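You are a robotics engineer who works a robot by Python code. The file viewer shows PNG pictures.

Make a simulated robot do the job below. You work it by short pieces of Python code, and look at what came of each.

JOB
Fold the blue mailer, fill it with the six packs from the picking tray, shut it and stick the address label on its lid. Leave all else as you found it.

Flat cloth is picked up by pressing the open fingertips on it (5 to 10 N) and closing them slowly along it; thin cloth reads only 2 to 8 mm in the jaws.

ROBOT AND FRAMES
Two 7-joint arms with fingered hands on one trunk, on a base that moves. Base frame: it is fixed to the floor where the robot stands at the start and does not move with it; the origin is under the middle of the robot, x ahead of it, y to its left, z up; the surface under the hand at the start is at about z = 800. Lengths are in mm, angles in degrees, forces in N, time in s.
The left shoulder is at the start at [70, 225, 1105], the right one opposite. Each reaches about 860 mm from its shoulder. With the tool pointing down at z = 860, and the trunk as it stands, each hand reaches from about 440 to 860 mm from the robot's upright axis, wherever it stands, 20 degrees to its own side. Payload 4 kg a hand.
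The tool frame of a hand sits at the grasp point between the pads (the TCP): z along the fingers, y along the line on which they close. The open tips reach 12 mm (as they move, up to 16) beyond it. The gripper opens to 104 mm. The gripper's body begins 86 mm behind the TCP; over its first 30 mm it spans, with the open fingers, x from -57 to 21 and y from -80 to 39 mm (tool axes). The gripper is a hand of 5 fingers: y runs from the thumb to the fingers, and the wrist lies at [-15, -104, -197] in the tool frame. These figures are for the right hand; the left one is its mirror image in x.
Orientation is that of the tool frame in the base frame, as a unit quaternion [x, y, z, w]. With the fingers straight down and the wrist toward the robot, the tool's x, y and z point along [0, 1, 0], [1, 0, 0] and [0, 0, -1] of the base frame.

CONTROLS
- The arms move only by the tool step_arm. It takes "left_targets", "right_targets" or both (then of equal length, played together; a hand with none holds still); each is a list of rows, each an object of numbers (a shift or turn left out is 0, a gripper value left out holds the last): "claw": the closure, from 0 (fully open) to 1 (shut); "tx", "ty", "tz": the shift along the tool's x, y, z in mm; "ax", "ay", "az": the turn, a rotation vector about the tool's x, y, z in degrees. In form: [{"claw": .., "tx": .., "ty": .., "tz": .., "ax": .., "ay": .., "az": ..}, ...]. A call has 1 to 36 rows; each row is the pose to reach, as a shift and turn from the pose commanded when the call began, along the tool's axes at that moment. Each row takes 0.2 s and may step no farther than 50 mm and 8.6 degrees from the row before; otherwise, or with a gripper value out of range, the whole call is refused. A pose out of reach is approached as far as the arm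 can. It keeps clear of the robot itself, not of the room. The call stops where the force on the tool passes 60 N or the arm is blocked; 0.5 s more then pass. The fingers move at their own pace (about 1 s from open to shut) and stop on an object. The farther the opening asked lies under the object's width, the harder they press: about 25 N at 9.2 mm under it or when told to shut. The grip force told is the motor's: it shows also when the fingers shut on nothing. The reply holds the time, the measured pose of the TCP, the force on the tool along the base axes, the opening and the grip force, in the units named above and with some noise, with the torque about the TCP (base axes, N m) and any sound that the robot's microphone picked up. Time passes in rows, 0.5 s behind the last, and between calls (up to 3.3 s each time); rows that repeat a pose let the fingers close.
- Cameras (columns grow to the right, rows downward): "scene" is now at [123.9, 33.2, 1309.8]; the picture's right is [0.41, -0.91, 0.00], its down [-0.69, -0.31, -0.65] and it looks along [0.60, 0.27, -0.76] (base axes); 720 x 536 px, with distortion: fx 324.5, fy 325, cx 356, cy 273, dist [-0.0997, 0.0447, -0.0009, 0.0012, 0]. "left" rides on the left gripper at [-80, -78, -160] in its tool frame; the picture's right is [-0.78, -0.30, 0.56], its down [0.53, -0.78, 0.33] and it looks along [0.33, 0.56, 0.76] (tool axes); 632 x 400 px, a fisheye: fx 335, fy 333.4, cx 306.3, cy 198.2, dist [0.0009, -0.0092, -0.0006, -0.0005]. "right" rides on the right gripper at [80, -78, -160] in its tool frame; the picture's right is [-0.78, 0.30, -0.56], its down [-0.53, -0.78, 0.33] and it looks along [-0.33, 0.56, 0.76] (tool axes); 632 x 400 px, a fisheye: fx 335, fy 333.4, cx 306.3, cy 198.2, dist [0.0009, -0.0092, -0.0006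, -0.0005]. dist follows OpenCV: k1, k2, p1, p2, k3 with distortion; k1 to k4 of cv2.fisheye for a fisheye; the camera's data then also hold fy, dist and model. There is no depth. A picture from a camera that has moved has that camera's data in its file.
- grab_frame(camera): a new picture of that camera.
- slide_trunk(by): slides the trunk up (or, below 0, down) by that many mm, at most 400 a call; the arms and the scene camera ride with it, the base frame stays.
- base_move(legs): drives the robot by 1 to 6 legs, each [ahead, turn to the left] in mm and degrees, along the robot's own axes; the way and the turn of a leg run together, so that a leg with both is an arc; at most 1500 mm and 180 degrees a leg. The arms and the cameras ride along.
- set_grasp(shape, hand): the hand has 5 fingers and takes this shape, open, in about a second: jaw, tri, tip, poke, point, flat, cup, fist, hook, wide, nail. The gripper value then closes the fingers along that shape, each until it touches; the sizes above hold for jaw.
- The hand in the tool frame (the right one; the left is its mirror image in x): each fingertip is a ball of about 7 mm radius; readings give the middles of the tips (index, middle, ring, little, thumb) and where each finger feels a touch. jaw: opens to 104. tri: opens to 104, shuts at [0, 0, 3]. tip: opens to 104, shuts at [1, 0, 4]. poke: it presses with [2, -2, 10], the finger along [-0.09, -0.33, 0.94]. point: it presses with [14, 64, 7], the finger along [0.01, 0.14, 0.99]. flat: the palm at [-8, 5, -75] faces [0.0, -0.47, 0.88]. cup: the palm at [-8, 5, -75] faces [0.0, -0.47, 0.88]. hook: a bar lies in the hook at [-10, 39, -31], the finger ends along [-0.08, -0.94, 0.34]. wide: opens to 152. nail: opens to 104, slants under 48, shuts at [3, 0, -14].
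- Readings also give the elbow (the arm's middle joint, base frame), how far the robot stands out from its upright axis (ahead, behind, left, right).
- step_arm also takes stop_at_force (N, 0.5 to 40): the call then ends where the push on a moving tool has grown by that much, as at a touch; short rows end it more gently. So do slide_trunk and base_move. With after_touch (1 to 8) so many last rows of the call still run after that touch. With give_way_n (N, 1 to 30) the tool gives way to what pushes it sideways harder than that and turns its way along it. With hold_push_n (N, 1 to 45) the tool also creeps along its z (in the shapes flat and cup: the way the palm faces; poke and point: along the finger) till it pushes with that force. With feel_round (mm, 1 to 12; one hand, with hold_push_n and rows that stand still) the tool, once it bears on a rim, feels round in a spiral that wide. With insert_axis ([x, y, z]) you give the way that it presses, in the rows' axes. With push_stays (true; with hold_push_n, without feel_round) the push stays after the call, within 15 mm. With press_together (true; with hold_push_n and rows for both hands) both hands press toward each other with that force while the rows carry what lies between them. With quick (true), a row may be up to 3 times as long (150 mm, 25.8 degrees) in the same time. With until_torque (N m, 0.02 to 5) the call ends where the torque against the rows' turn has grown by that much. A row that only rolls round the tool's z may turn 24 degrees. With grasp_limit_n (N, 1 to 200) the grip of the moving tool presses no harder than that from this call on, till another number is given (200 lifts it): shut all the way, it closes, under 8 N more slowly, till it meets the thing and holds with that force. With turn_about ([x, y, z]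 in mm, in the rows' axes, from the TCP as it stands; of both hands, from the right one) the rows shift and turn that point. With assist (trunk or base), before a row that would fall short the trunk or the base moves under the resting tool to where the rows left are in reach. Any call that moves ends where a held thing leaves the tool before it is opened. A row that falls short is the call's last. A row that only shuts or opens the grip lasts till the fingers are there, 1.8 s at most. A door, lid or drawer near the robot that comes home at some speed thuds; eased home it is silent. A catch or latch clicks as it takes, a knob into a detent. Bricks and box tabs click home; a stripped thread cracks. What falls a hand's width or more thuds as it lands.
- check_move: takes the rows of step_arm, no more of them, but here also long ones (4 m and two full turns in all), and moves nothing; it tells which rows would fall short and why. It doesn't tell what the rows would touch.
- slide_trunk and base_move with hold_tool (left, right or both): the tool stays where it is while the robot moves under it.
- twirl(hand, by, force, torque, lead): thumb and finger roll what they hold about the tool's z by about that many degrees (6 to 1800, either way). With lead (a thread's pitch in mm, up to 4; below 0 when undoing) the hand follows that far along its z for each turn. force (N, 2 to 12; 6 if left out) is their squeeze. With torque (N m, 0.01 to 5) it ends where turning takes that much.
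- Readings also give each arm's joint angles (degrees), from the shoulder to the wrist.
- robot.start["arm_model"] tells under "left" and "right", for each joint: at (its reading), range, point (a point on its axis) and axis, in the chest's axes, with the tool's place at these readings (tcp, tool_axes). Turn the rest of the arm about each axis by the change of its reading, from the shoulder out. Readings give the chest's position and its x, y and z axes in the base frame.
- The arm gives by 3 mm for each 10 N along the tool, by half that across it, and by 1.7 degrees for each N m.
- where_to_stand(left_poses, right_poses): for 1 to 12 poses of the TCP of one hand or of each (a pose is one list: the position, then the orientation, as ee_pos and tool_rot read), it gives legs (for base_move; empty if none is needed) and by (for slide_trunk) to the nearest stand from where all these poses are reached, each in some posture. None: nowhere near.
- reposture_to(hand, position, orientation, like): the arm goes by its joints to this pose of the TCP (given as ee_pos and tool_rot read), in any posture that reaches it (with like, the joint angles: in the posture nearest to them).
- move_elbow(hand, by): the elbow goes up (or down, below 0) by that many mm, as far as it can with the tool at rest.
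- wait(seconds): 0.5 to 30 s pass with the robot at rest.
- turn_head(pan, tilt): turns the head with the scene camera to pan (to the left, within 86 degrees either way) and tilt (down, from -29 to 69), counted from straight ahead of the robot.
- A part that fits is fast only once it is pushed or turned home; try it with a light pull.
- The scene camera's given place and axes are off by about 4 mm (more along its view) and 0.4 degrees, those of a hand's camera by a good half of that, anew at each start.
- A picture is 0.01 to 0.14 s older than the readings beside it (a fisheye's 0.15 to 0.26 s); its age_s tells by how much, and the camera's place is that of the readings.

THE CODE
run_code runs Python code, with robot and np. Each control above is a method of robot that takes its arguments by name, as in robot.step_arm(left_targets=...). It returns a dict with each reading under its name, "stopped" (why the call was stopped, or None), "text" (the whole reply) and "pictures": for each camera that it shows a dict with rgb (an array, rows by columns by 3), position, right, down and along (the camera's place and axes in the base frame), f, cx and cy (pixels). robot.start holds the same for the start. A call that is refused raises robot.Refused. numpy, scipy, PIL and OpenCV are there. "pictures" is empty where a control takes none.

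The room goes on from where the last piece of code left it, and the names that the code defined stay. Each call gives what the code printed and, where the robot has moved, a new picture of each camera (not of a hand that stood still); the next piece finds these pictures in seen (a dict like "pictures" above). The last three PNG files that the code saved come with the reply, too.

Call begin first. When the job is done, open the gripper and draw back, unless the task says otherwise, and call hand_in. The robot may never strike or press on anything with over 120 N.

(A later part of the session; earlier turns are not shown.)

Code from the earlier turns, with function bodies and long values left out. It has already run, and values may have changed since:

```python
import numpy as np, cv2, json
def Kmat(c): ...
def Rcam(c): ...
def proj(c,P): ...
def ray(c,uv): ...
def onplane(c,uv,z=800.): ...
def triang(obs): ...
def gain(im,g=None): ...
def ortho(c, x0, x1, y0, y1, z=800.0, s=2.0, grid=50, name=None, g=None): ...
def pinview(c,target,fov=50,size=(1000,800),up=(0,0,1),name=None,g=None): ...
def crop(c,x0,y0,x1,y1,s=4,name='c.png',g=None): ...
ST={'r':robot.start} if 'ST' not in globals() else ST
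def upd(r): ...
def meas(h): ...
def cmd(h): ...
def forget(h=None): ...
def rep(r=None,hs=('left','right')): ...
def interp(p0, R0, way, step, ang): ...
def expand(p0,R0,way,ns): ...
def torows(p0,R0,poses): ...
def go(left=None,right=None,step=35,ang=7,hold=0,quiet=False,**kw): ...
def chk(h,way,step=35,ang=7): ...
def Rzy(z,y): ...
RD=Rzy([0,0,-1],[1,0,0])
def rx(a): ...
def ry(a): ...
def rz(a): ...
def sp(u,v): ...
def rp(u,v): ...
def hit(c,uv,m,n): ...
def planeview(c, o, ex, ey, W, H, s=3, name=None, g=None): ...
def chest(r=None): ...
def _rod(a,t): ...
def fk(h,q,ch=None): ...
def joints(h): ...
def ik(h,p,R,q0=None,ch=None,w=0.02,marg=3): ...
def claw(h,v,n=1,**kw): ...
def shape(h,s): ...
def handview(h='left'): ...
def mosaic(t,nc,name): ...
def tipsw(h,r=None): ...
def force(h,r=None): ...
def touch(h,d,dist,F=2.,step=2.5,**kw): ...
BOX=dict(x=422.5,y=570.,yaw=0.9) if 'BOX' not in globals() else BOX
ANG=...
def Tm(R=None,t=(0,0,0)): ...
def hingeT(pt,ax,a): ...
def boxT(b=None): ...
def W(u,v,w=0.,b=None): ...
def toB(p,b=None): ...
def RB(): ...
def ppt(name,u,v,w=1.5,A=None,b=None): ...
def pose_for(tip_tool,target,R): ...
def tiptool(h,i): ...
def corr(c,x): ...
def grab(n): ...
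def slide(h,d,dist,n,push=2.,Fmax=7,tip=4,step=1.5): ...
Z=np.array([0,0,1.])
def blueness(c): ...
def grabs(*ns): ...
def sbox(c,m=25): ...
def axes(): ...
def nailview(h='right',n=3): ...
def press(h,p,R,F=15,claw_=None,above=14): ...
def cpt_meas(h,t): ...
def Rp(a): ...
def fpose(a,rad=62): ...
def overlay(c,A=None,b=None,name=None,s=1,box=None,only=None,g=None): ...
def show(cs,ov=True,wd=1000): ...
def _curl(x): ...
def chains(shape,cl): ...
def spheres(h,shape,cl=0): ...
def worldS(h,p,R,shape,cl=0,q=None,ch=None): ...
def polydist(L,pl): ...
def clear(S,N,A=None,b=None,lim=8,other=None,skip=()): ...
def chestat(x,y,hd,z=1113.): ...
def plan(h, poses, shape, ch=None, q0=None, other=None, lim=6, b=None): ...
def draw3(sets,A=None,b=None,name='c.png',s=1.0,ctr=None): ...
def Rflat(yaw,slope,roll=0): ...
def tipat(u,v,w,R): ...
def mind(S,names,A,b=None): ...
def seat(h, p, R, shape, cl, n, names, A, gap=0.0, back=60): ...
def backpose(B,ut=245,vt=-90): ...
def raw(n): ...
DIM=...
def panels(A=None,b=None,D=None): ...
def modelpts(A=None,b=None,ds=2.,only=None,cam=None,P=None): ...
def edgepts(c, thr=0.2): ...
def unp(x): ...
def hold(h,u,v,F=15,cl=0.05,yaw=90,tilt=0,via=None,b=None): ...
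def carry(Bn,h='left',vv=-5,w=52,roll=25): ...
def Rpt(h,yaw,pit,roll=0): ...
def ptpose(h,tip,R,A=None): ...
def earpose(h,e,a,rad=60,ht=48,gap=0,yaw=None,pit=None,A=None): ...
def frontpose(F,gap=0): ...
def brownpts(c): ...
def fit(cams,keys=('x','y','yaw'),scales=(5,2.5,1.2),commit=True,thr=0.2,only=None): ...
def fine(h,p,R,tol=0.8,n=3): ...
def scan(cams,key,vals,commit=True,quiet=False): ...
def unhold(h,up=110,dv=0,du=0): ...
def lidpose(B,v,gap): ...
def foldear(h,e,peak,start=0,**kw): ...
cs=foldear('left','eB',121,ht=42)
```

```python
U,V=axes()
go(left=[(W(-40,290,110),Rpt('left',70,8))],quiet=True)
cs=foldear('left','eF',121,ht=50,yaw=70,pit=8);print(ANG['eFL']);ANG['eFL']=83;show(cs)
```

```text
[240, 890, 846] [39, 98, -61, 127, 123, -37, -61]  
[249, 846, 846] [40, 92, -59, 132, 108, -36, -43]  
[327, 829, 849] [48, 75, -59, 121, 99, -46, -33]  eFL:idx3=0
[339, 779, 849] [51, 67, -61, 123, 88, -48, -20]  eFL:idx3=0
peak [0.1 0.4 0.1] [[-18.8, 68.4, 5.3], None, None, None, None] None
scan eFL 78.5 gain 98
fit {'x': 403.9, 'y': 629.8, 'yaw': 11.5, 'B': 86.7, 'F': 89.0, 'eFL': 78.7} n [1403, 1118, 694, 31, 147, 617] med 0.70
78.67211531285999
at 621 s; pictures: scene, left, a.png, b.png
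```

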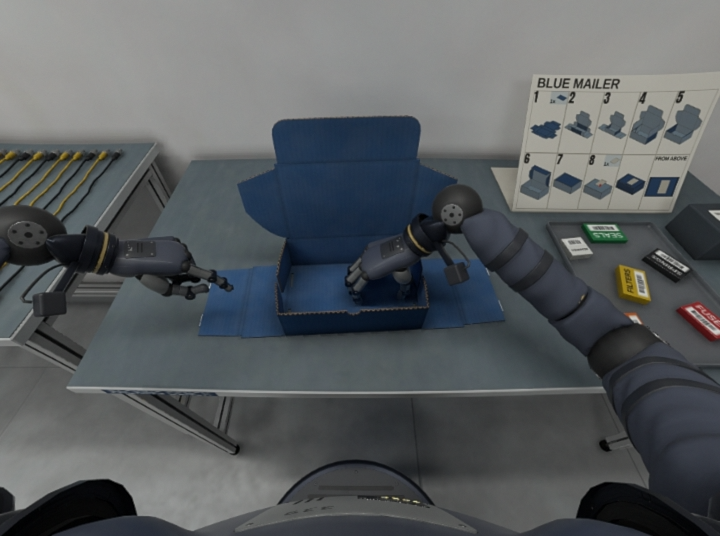

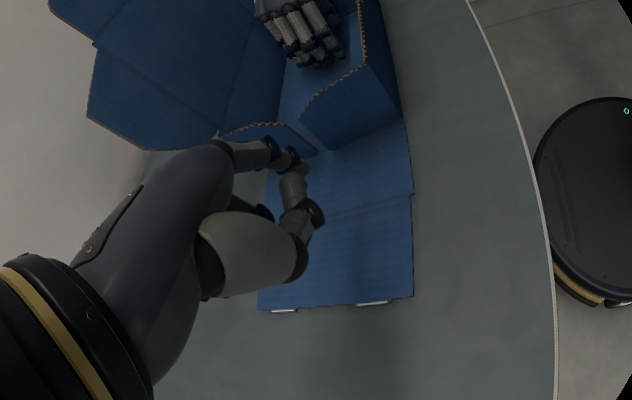

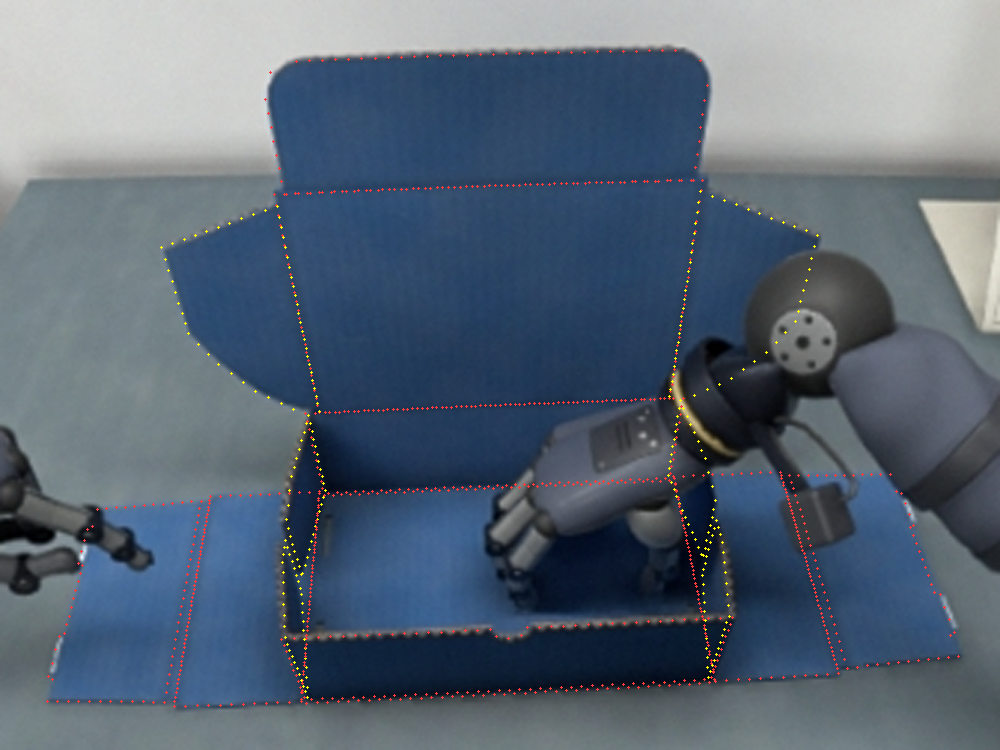

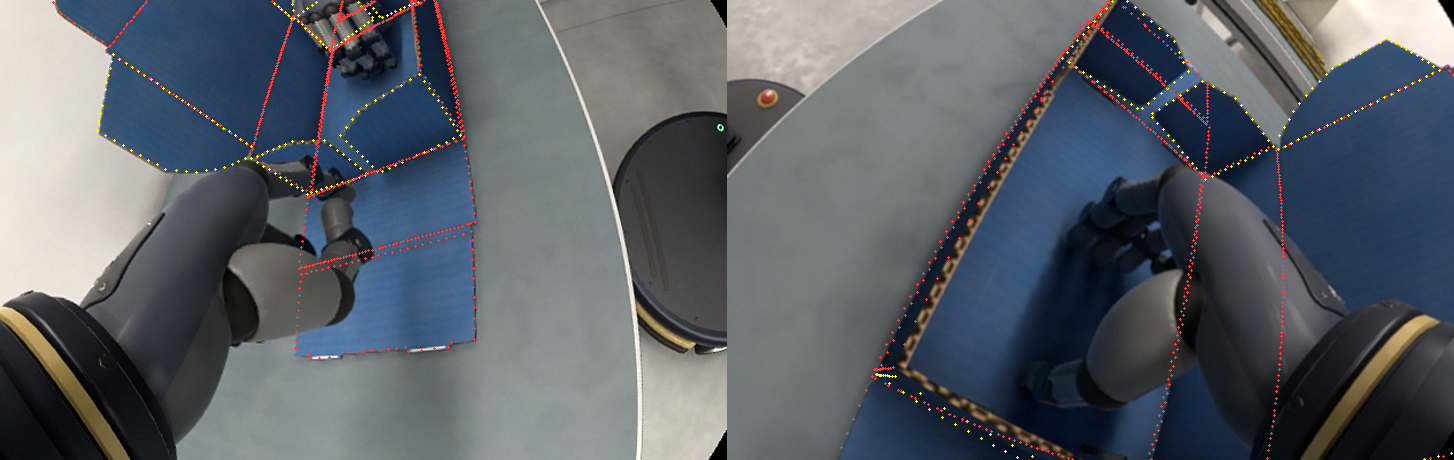

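```python
U,V=axes()
r=go(right=[cmd('right')],hold=4,hold_push_n=18,push_stays=True,quiet=True)
go(left=[(W(0,280,90),RB()*rz(-90)*ry(-6)*RD)],quiet=True)
shape('left','nail');claw('left',.54,n=5)
def scoop_in(h,u=0):
    s=1 if h=='left' else -1
    Rn=RB()*rz(-s*90)*ry(-6)*RD;tt=np.array([0,-31.5,-13.3])
    go(**{h:[(pose_for(tt,W(u,s*302,50),Rn),Rn),(pose_for(tt,W(u,s*302,15),Rn),Rn)]},step=20,hold=2,quiet=True)
    r=touch(h,[0,0,-1],12,F=2,step=1.5,quiet=True);print(toB(tipsw(h))[[0,4]].ravel())
    return slide(h,-s*V,2,10,push=3,Fmax=4.5)
r=scoop_in('left')
crop(grab('left'),240,170,460,390,s=3,name='a.png')
```

```text
t=629.2 stopped=stopped in row 7 (left hand): the force on the tool changed by as much as was asked; the commanded pose now lies on the row's line, as far along as the tool got
  left p=[350.7 897.8 795.9] F=[ 0.3 -0.7  1.3] w=47.7 g=0.0
  | left_touch: [-, -, -, -, [3.0, -27.7, -6.0]]
  | right_still pressing with: 18
  | right_touch: [[10.3, 43.2, 11.4], [-9.1, 38.0, 10.3], -, -, [4.4, -47.3, 10.9]]
  | left joints allow a turn about the tool's z of: [130.0, -200.0]
  | stopped in row 7 (left hand): the force on the tool changed by as much as was asked; the commanded pose now lies on the row's line, as far along as the tool got
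[  0.5 243.7  11.4  -0.7 305.1   6.7]
0 [  0.5 241.8  12.   -0.7 304.3   8. ] F [0.8 1.3 3.1] [None, None, None, None, [1.9, -27.6, -5.9]]
1 [  0.5 240.1  12.7  -0.6 302.    7.9] F [-0.4  1.4  3. ] [None, None, None, None, [2.5, -29.5, -6.1]]
2 [  1.2 238.1  12.1   0.6 300.4   7.4] F [-0.1  0.9  3.1] [None, None, None, None, [1.9, -26.8, -5.6]]
3 [  1.6 236.   11.7   2.  297.6   7.4] F [-0.3  0.5  1.8] [None, None, None, None, [1.6, -30.6, -5.8]]
4 [  1.3 233.9  11.8   1.2 296.2   7.3] F [0.2 1.7 3.4] [None, None, None, None, [2.3, -26.8, -6.6]]
5 [  1.6 232.4  11.8   1.4 294.7   7.3] F [0.2 1.5 3. ] [None, None, None, None, [2.0, -27.0, -6.0]]
6 [  1.1 229.7  12.7   0.7 290.8   8.3] F [-0.3  1.1  2.3] [None, None, None, None, [1.3, -28.9, -6.0]]
7 [  0.9 228.   11.4   0.1 290.4   7.2] F [-0.3  1.3  3.7] [None, None, None, None, [1.7, -26.7, -6.0]]
8 [ -0.8 226.8  11.4  -1.7 289.2   7.2] F [-1.9  4.2  2.8] [None, None, None, None, [1.0, -26.9, -6.4]]
at 639 s; pictures: scene, left, a.png
```

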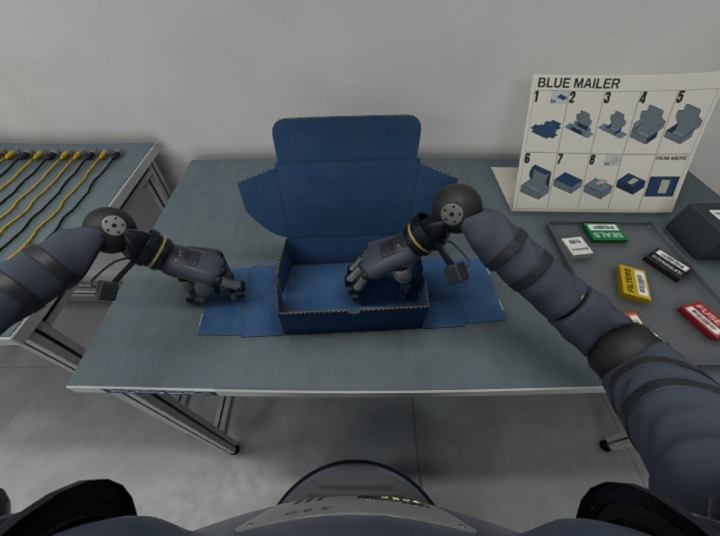

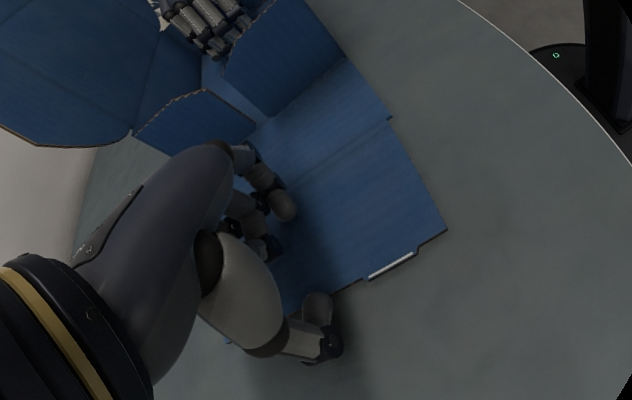

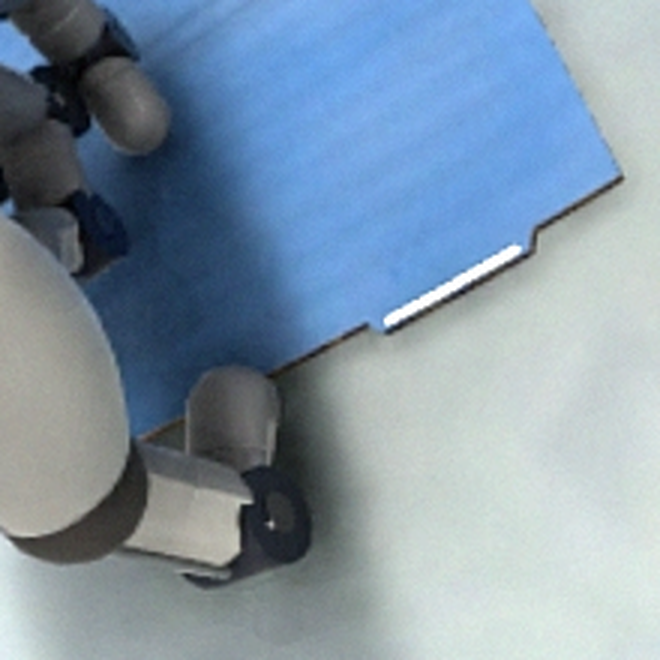

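```python
NT={'left':np.array([1.5,-26,-6.3]),'right':np.array([-1.5,-26,-6.7])}
def scoop_lift(h,n=24,N0=3.5,ds=3.5,thmax=45):
    s=1 if h=='left' else -1;U,V=axes();low=0
    for i in range(n):
        cb=toB(cpt_meas(h,NT[h]));dv=s*cb[1]-DIM['b'];th=np.arctan2(cb[2]-1.5,dv);L=np.hypot(dv,cb[2]-1.5)
        er=-s*np.cos(th)*V-np.sin(th)*Z; et=-s*np.sin(th)*V+np.cos(th)*Z
        F=-force(h);N=F@er;T=F@et;tc=ST['r'].get(h+'_touch')
        print(i,'L %.1f th %.1f N %.1f T %.2f'%(L,np.degrees(th),N,T),tc and [t for t in tc if t])
        low=low+1 if (not tc) else 0
        if low>=2 or np.degrees(th)>thmax: break
        p,R=cmd(h);dr=np.clip((N0-N)*0.3,-.7,.9) if i else 1.0
        r=go(**{h:[(p+et*(0 if i==0 else (2 if i<4 else ds))+er*dr,R)]},step=1.5,hold=3,quiet=True)
    return np.degrees(th)
th=scoop_lift('left',n=16)
cs=grabs();ANG['sL']=th;show(cs)
```

```text
0 L 156.9 th -0.6 N 4.5 T -2.89 [[1.0, -26.9, -6.4]]
1 L 156.9 th -0.7 N 6.4 T -2.41 [[1.0, -27.0, -6.4]]
2 L 156.9 th 0.1 N 5.7 T 0.09 [[0.7, -27.0, -7.4]]
3 L 157.4 th 0.6 N 4.6 T 0.12 [[1.4, -27.1, -7.2]]
4 L 157.9 th 1.0 N 4.7 T 0.29 [[1.1, -25.6, -7.6]]
5 L 158.1 th 2.5 N 2.6 T 0.24 [[3.6, -25.8, -6.1]]
6 L 157.2 th 4.4 N 2.8 T 0.91 [[1.9, -26.8, -6.0]]
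7 L 157.7 th 5.1 N 3.4 T 0.33 [[3.4, -26.6, -6.4]]
8 L 158.3 th 6.9 N 3.6 T 0.31 [[2.6, -27.0, -5.6]]
9 L 156.7 th 7.7 N 3.6 T -0.00 [[2.0, -26.4, -6.5]]
10 L 157.2 th 9.2 N 1.2 T 0.10 None
11 L 157.5 th 10.0 N -0.0 T -0.31 None
at 652 s; pictures: scene, left, a.png, b.png
```

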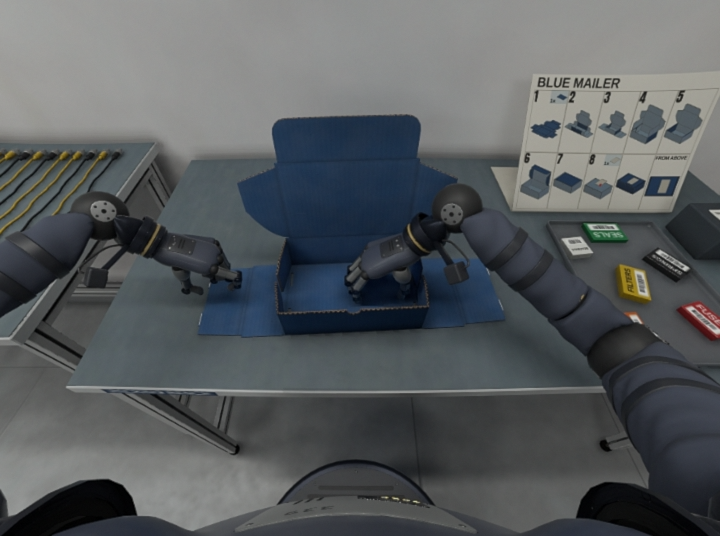

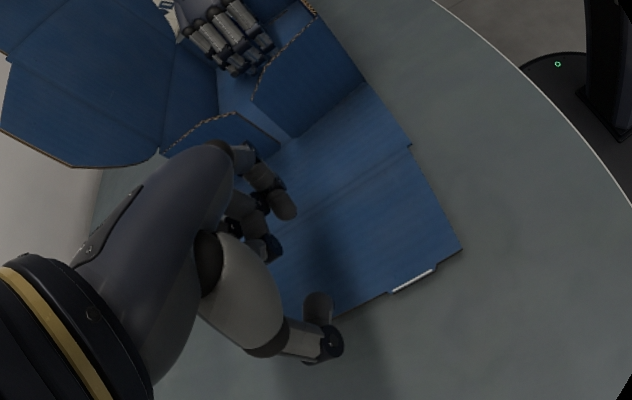

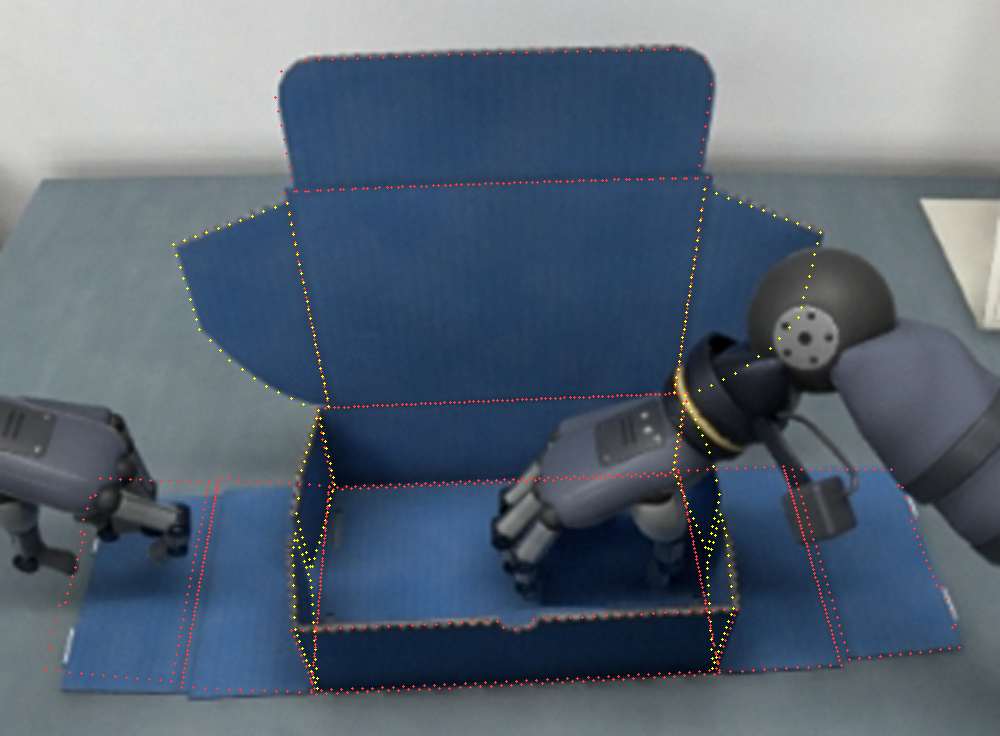

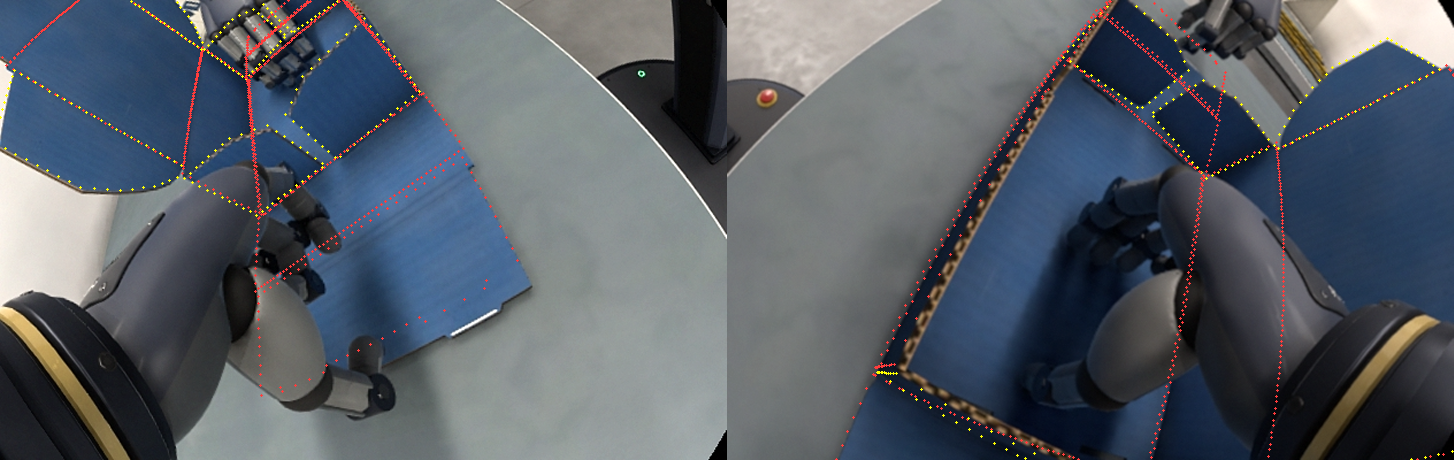

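```python
ANG['sL']=0
p,R=cmd('left');go(left=[(p+V*20+Z*5,R)],quiet=True)
r=scoop_in('left')
def scoop_lift(h,N0=6,dth=4,thmax=44):
    s=1 if h=='left' else -1;U,V=axes()
    for i in range(20):
        cb=toB(cpt_meas(h,NT[h]));dv=s*cb[1]-DIM['b'];th=np.arctan2(cb[2]-1.5,dv);L=np.hypot(dv,cb[2]-1.5)
        er=-s*np.cos(th)*V-np.sin(th)*Z; et=-s*np.sin(th)*V+np.cos(th)*Z
        F=-force(h);N=F@er;T=F@et;tc=ST['r'].get(h+'_touch')
        print(i,'L %.1f th %.1f N %.1f T %.2f'%(L,np.degrees(th),N,T),tc and [t for t in tc if t])
        if (i and (not tc or L<140)) or np.degrees(th)>thmax: break
        p,R=cmd(h);d=np.radians(dth if i else 1.);tm=th+d/2
        er=-s*np.cos(tm)*V-np.sin(tm)*Z; et=-s*np.sin(tm)*V+np.cos(tm)*Z
        r=go(**{h:[(p+et*L*d,R)]},step=2,hold=2,quiet=True,hold_push_n=N0,insert_axis=R.inv().apply(er).tolist())
    return np.degrees(th)
th=scoop_lift('left')
cs=grabs();ANG['sL']=th;show(cs)
```

```text
t=656.4 stopped=stopped in row 7 (left hand): the force on the tool changed by as much as was asked; the commanded pose now lies on the row's line, as far along as the tool got
  left p=[352.2 893.4 797.6] F=[ 0.  -1.7  0.4] w=48.2 g=0.0
  | left_touch: [-, -, -, -, [1.7, -31.2, -5.8]]
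  | right_still pressing with: 18
  | right_touch: [[9.8, 42.5, 10.8], [-8.7, 38.2, 11.5], -, -, [3.7, -46.6, 11.2]]
  | left joints allow a turn about the tool's z of: [130.0, -200.0]
  | stopped in row 7 (left hand): the force on the tool changed by as much as was asked; the commanded pose now lies on the row's line, as far along as the tool got
[  0.8 239.5  13.7   0.7 302.    8.1]
0 [  1.6 236.9  12.4   2.3 299.9   7. ] F [-0.3  1.   3.2] [None, None, None, None, [2.8, -30.1, -6.0]]
1 [  1.7 234.   12.5   2.3 296.2   6.7] F [-0.2  1.6  3.2] [None, None, None, None, [2.5, -30.1, -6.1]]
2 [  0.8 232.4  12.5   0.8 293.8   7. ] F [-0.5  1.5  3. ] [None, None, None, None, [2.1, -33.8, -6.6]]
3 [ -0.5 231.   13.2   1.1 293.5   6.9] F [-0.9  0.9  2.7] [None, None, None, None, [3.0, -30.7, -5.3]]
4 [  0.1 228.4  13.3   0.9 291.3   8.4] F [0.  2.1 3. ] [None, None, None, None, [1.9, -31.1, -7.6]]
5 [  0.4 227.   12.8   1.3 289.9   7.7] F [-0.3  2.6  2.4] [None, None, None, None, [0.8, -29.3, -6.7]]
6 [  1.5 226.8  13.2   2.2 289.7   8.1] F [-1.4  5.   3.1] [None, None, None, None, [1.1, -28.0, -7.3]]
0 L 156.7 th -0.4 N 5.2 T -3.09 [[1.1, -28.0, -7.3]]
1 L 156.7 th 0.0 N 5.9 T 0.50 [[1.6, -28.2, -7.1]]
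2 L 158.3 th 4.5 N 6.0 T 0.41 [[2.3, -25.8, -6.5]]
3 L 156.6 th 7.9 N 5.4 T 0.18 [[1.6, -26.9, -5.7]]
4 L 156.2 th 12.0 N 5.7 T 0.18 [[2.0, -26.6, -6.2]]
5 L 154.5 th 16.1 N 4.7 T 0.35 [[3.3, -27.0, -6.3]]
6 L 152.6 th 19.8 N 4.7 T 0.46 [[3.2, -26.7, -6.3]]
7 L 151.1 th 24.3 N 3.6 T 0.45 [[-2.4, -26.3, -8.9]]
8 L 147.3 th 28.6 N 3.5 T 0.54 [[-1.1, -27.0, -8.2]]
9 L 142.4 th 33.3 N 2.8 T 0.39 [[0.0, -26.8, -6.6]]
10 L 137.6 th 37.7 N 2.5 T 0.62 [[0.8, -27.1, -6.9]]
at 682 s; pictures: scene, left, a.png, b.png
```

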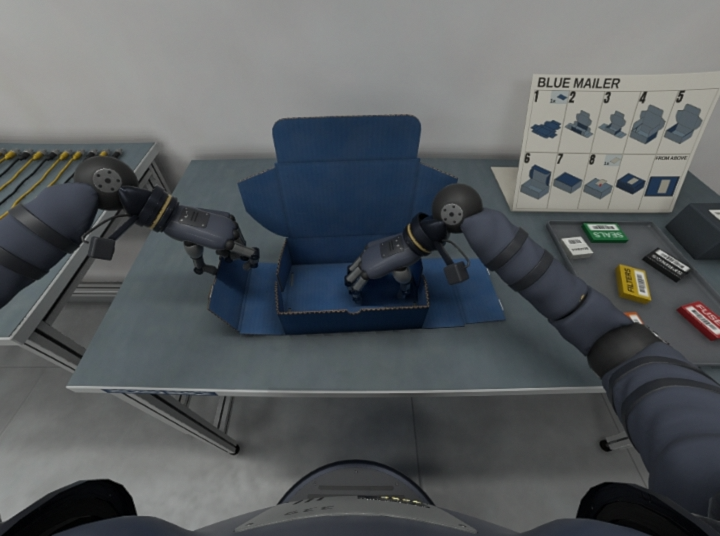

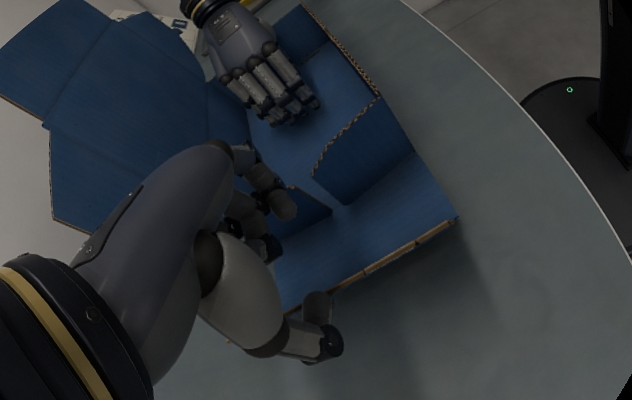

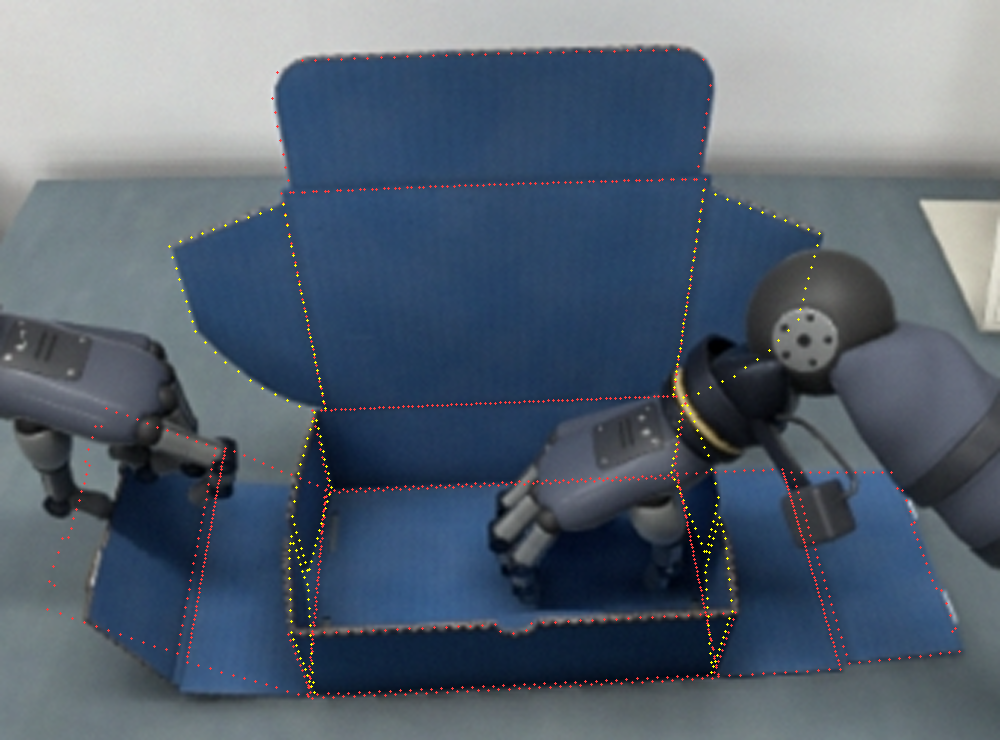

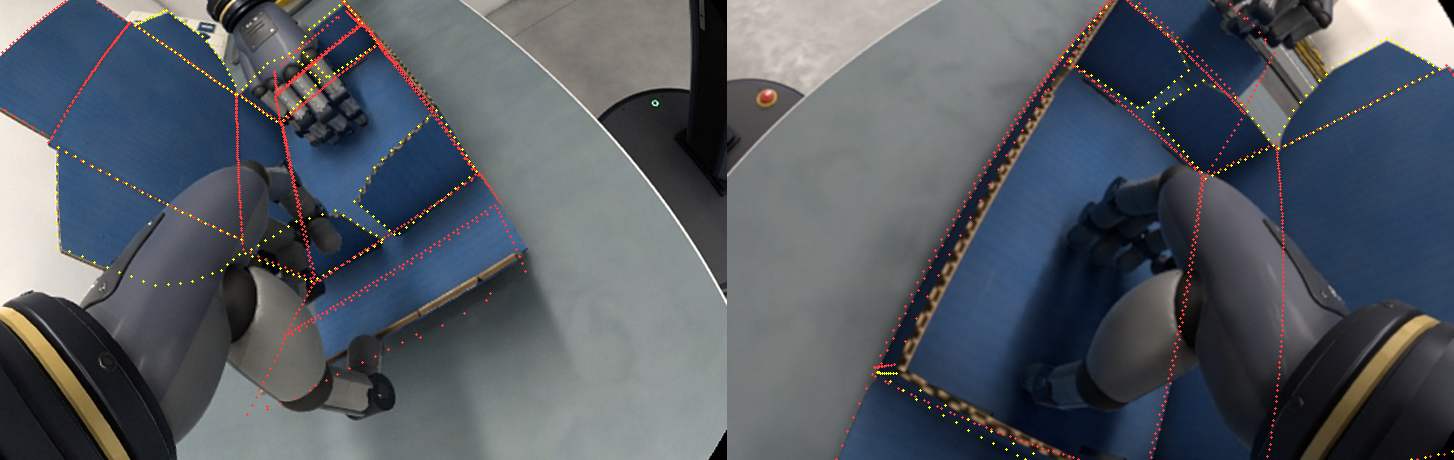

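```python
p,R=cmd('left');go(left=[(p+V*15-Z*8,R),(p+V*45-Z*18,R),(p+V*70-Z*10,R)],step=5,hold=3,quiet=True)
ANG.update(sL=0,pL=20,iL=20)
cs=grabs();scan(cs,'pL',np.arange(0,45,1.5));fit(cs,('sL','pL','iL'),scales=(3,1.5));show(cs)
```

```text
scan pL 3.0 gain 536
fit {'sL': 0.0, 'pL': 9.4, 'iL': 12.9} n [1423, 798, 820, 39, 864, 746] med 0.71
at 686 s; pictures: scene, left, a.png, b.png
```

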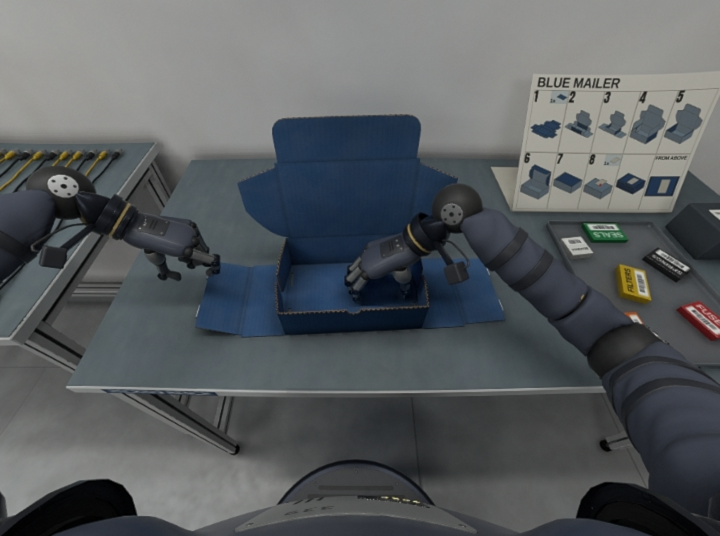

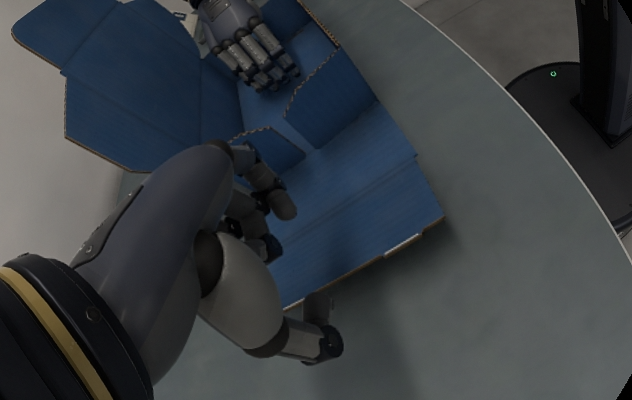

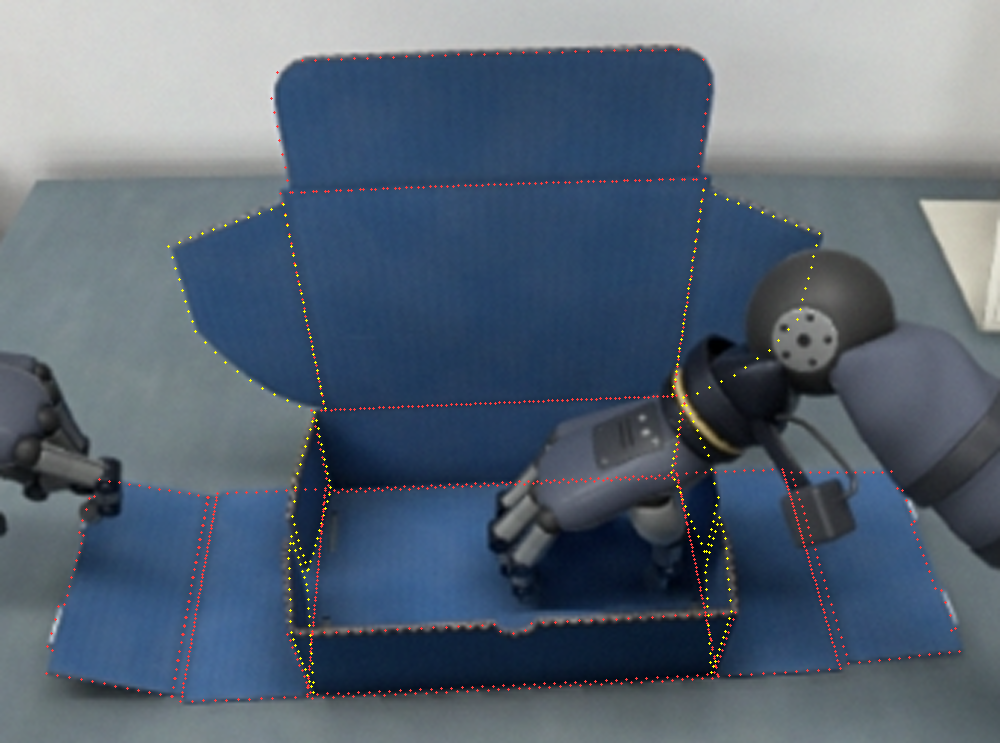

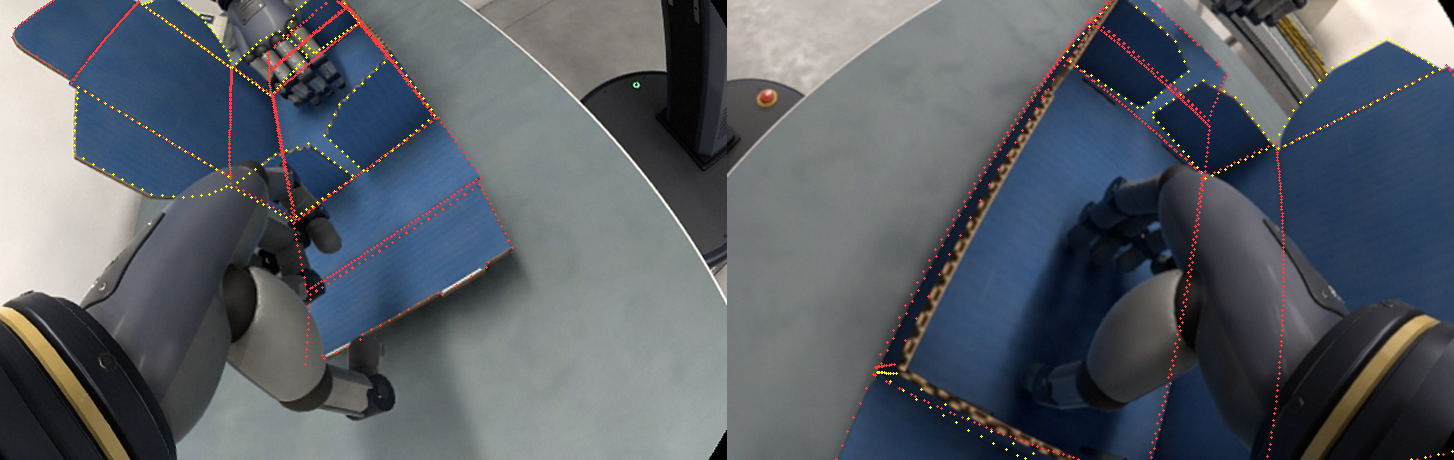

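```python
U,V=axes()
TTH={'left':np.array([-.5,-31.5,-13.3]),'right':np.array([.5,-31.5,-13.3])}
def Rside(h,pit,yaw=90):
    s=1 if h=='left' else -1
    return RB()*rz(-s*yaw)*ry(-pit)*RD
def sideA(h,sa,rho):
    n='L' if h=='left' else 'R';return {'s'+n:sa,'p'+n:rho*.5,'i'+n:rho*.5}
def thumbpose(h,sa,rho,r=56,u=-12,pit=None):
    s=1 if h=='left' else -1;n='L' if h=='left' else 'R';A=sideA(h,sa,rho)
    R=Rside(h,np.interp(sa+rho,[25,100,150,190],[25,8,8,15]) if pit is None else pit)
    T=panels(A)['i'+n][0];tip=(T@[u,s*(209.7+r),-8,1])[:3]
    return (pose_for(TTH[h],tip,R),R,.54,A)
def other(h):
    o='left' if h=='right' else 'right';w=ST['r'][o+'_gripper_width']
    return worldS(o,*meas(o),ST['r'][o+'_shape'],np.clip(1-w/104,0,1),joints(o))
A0=sideA('left',0,22);R=Rside('left',25)
pre=[(pose_for(TTH['left'],W(-12,305,45),R),R,.54,A0),(pose_for(TTH['left'],W(-12,298,14),R),R,.54,A0),(pose_for(TTH['left'],W(-12,272,13),R),R,.54,A0)]
seq=[(3,28),(10,32),(20,35),(30,35),(40,35),(50,35),(60,35),(70,35),(80,37),(90,40),(90,55),(90,70),(90,85)]
P=[thumbpose('left',*a) for a in seq]
plan('left',pre+P,'nail',other=other('left'),lim=4);
```

```text
[339, 893, 847] [33, 69, -40, 93, 133, -70, -84]  
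[340, 886, 816] [31, 66, -41, 91, 132, -69, -87]  
[345, 861, 815] [32, 64, -42, 94, 130, -66, -84]  
[347, 851, 829] [34, 65, -43, 97, 128, -65, -79]  iL:thb3=0
[349, 845, 847] [37, 65, -44, 100, 125, -65, -73]  iL:thb3=0
[351, 833, 870] [42, 65, -45, 103, 121, -66, -66]  iL:thb3=0
[354, 819, 888] [46, 63, -46, 106, 117, -67, -59]  iL:thb3=0
[357, 803, 903] [50, 61, -47, 107, 113, -68, -53]  iL:thb3=0
[361, 784, 915] [54, 58, -49, 109, 109, -69, -46]  iL:thb3=0
[365, 762, 924] [58, 55, -50, 110, 106, -71, -40]  iL:thb3=0
[370, 740, 929] [60, 51, -52, 110, 103, -71, -36]  iL:thb3=0
[375, 714, 930] [62, 47, -54, 110, 100, -71, -32]  iL:thb3=0
[380, 688, 926] [62, 43, -56, 109, 97, -70, -29]  iL:thb3=0
[383, 676, 916] [62, 42, -57, 109, 95, -69, -28]  iL:thb3=0 OTHER:idx2-palm=35
[385, 666, 905] [60, 41, -57, 109, 94, -66, -29]  iL:thb3=0 OTHER:idx2-palm=22
[386, 660, 893] [57, 41, -57, 108, 94, -63, -32]  iL:thb3=0 OTHER:idx2-palm=11
at 686 s; pictures: none, as the robot has not moved
```

```python
r=go(left=[p[:2] for p in pre],step=8,hold=1,quiet=True);print(toB(tipsw('left'))[4],force('left'))
r=go(left=[p[:2] for p in P[:6]],step=6,hold=2,quiet=True);print(toB(tipsw('left'))[4],force('left'),r.get('left_touch'))
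ANG.update(P[5][3]);cs=grabs();fit(cs,('sL','pL','iL'),scales=(6,3,1.5))
if r.get('left_touch'):
    r=go(left=[p[:2] for p in P[6:12]],step=6,hold=2,quiet=True);print(toB(tipsw('left'))[4],force('left'),r.get('left_touch'))
    ANG.update(P[11][3]);cs=grabs();fit(cs,('sL','pL','iL'),scales=(6,3,1.5))
show(cs)
```

```text
[-14.1 273.   12. ] [-0.1 -0.7 -0.6]
[-14.1 193.8 121. ] [-0.3  0.9 -0.7] [None, None, None, None, [-0.9, -24.0, -13.5]]
fit {'sL': 45.6, 'pL': 20.4, 'iL': 22.1} n [1361, 810, 432, 38, 697, 606] med 1.15
[-13.3  74.4 115. ] [-0.2  1.5  1.1] [None, None, None, None, [2.9, -26.6, -5.9]]
fit {'sL': 92.5, 'pL': -7.9, 'iL': 74.6} n [1223, 502, 231, 56, 543, 759] med 1.49
at 700 s; pictures: scene, left, a.png, b.png
```

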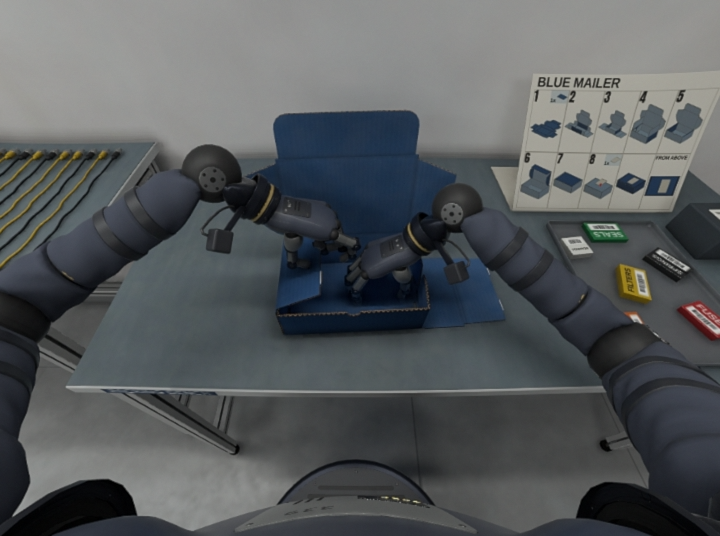

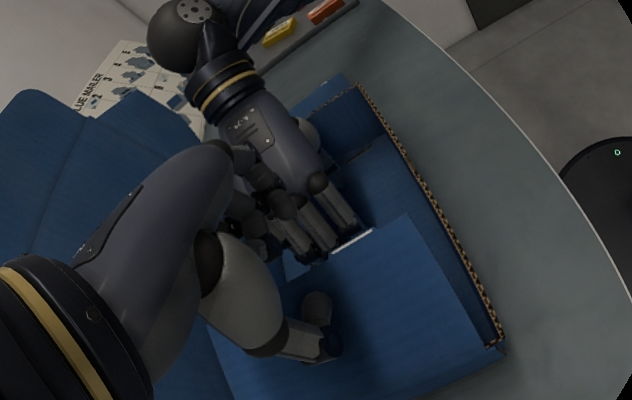

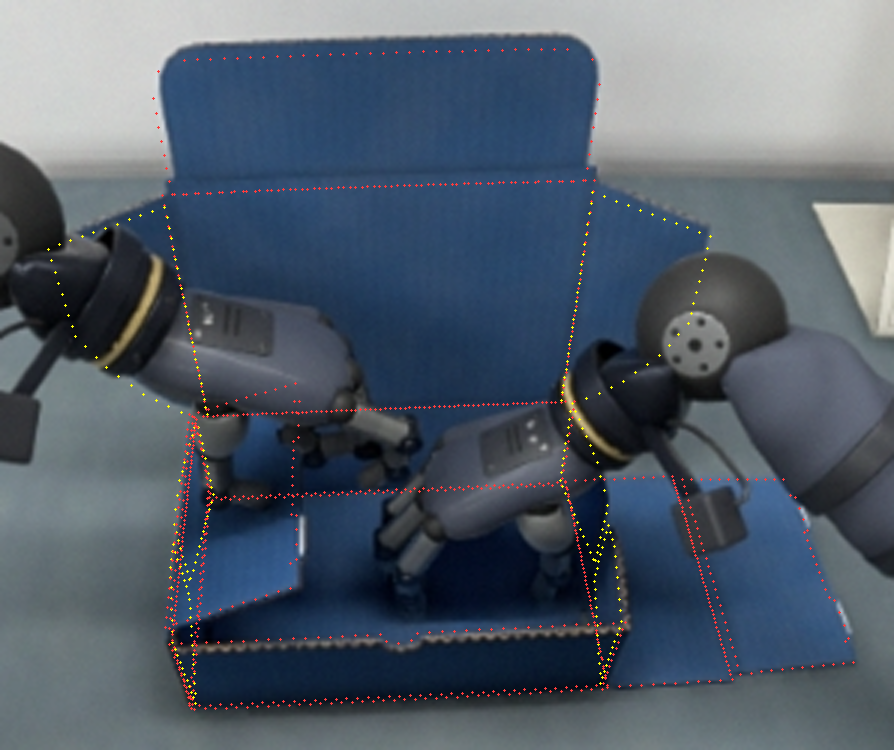

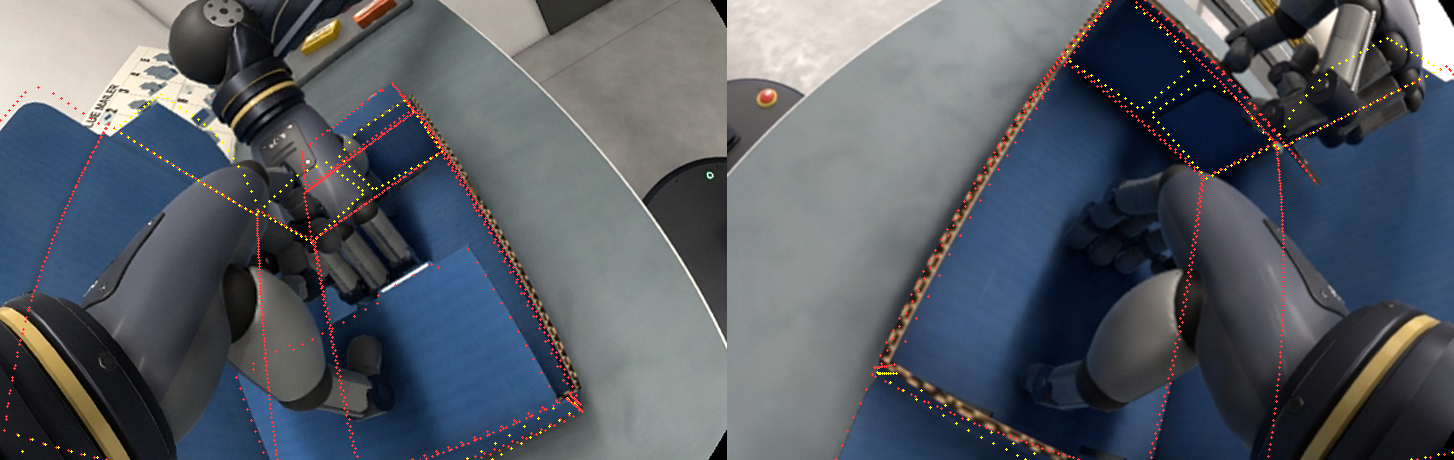

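```python
ANG.update(sL=90,pL=34,iL=34,eFL=90,eBL=90)
scan(cs,'B',np.arange(76,92,1.));scan(cs,'F',np.arange(76,92,1.))
back=[thumbpose('left',*a) for a in ((90,50),(80,37),(65,35),(50,30))]
r=go(left=[p[:2] for p in back]+[(back[-1][0]+V*50+Z*20,back[-1][1])],step=8,hold=3,quiet=True)
ANG.update(sL=58,pL=18,iL=18,eFL=84,eBL=84)
cs=grabs();scan(cs,'sL',np.arange(45,80,1.5));fit(cs,('x','y','yaw','F','B','sL','iL'),scales=(4,2,1.2));show(cs)
```

```text
scan B 84.0 gain 383
scan F 85.0 gain 389
scan sL 51.0 gain 222
fit {'x': 405.7, 'y': 630.1, 'yaw': 11.2, 'F': 83.1, 'B': 84.3, 'sL': 51.8, 'iL': 14.1} n [1393, 658, 529, 40, 672, 678] med 0.55
at 705 s; pictures: scene, left, a.png, b.png
```

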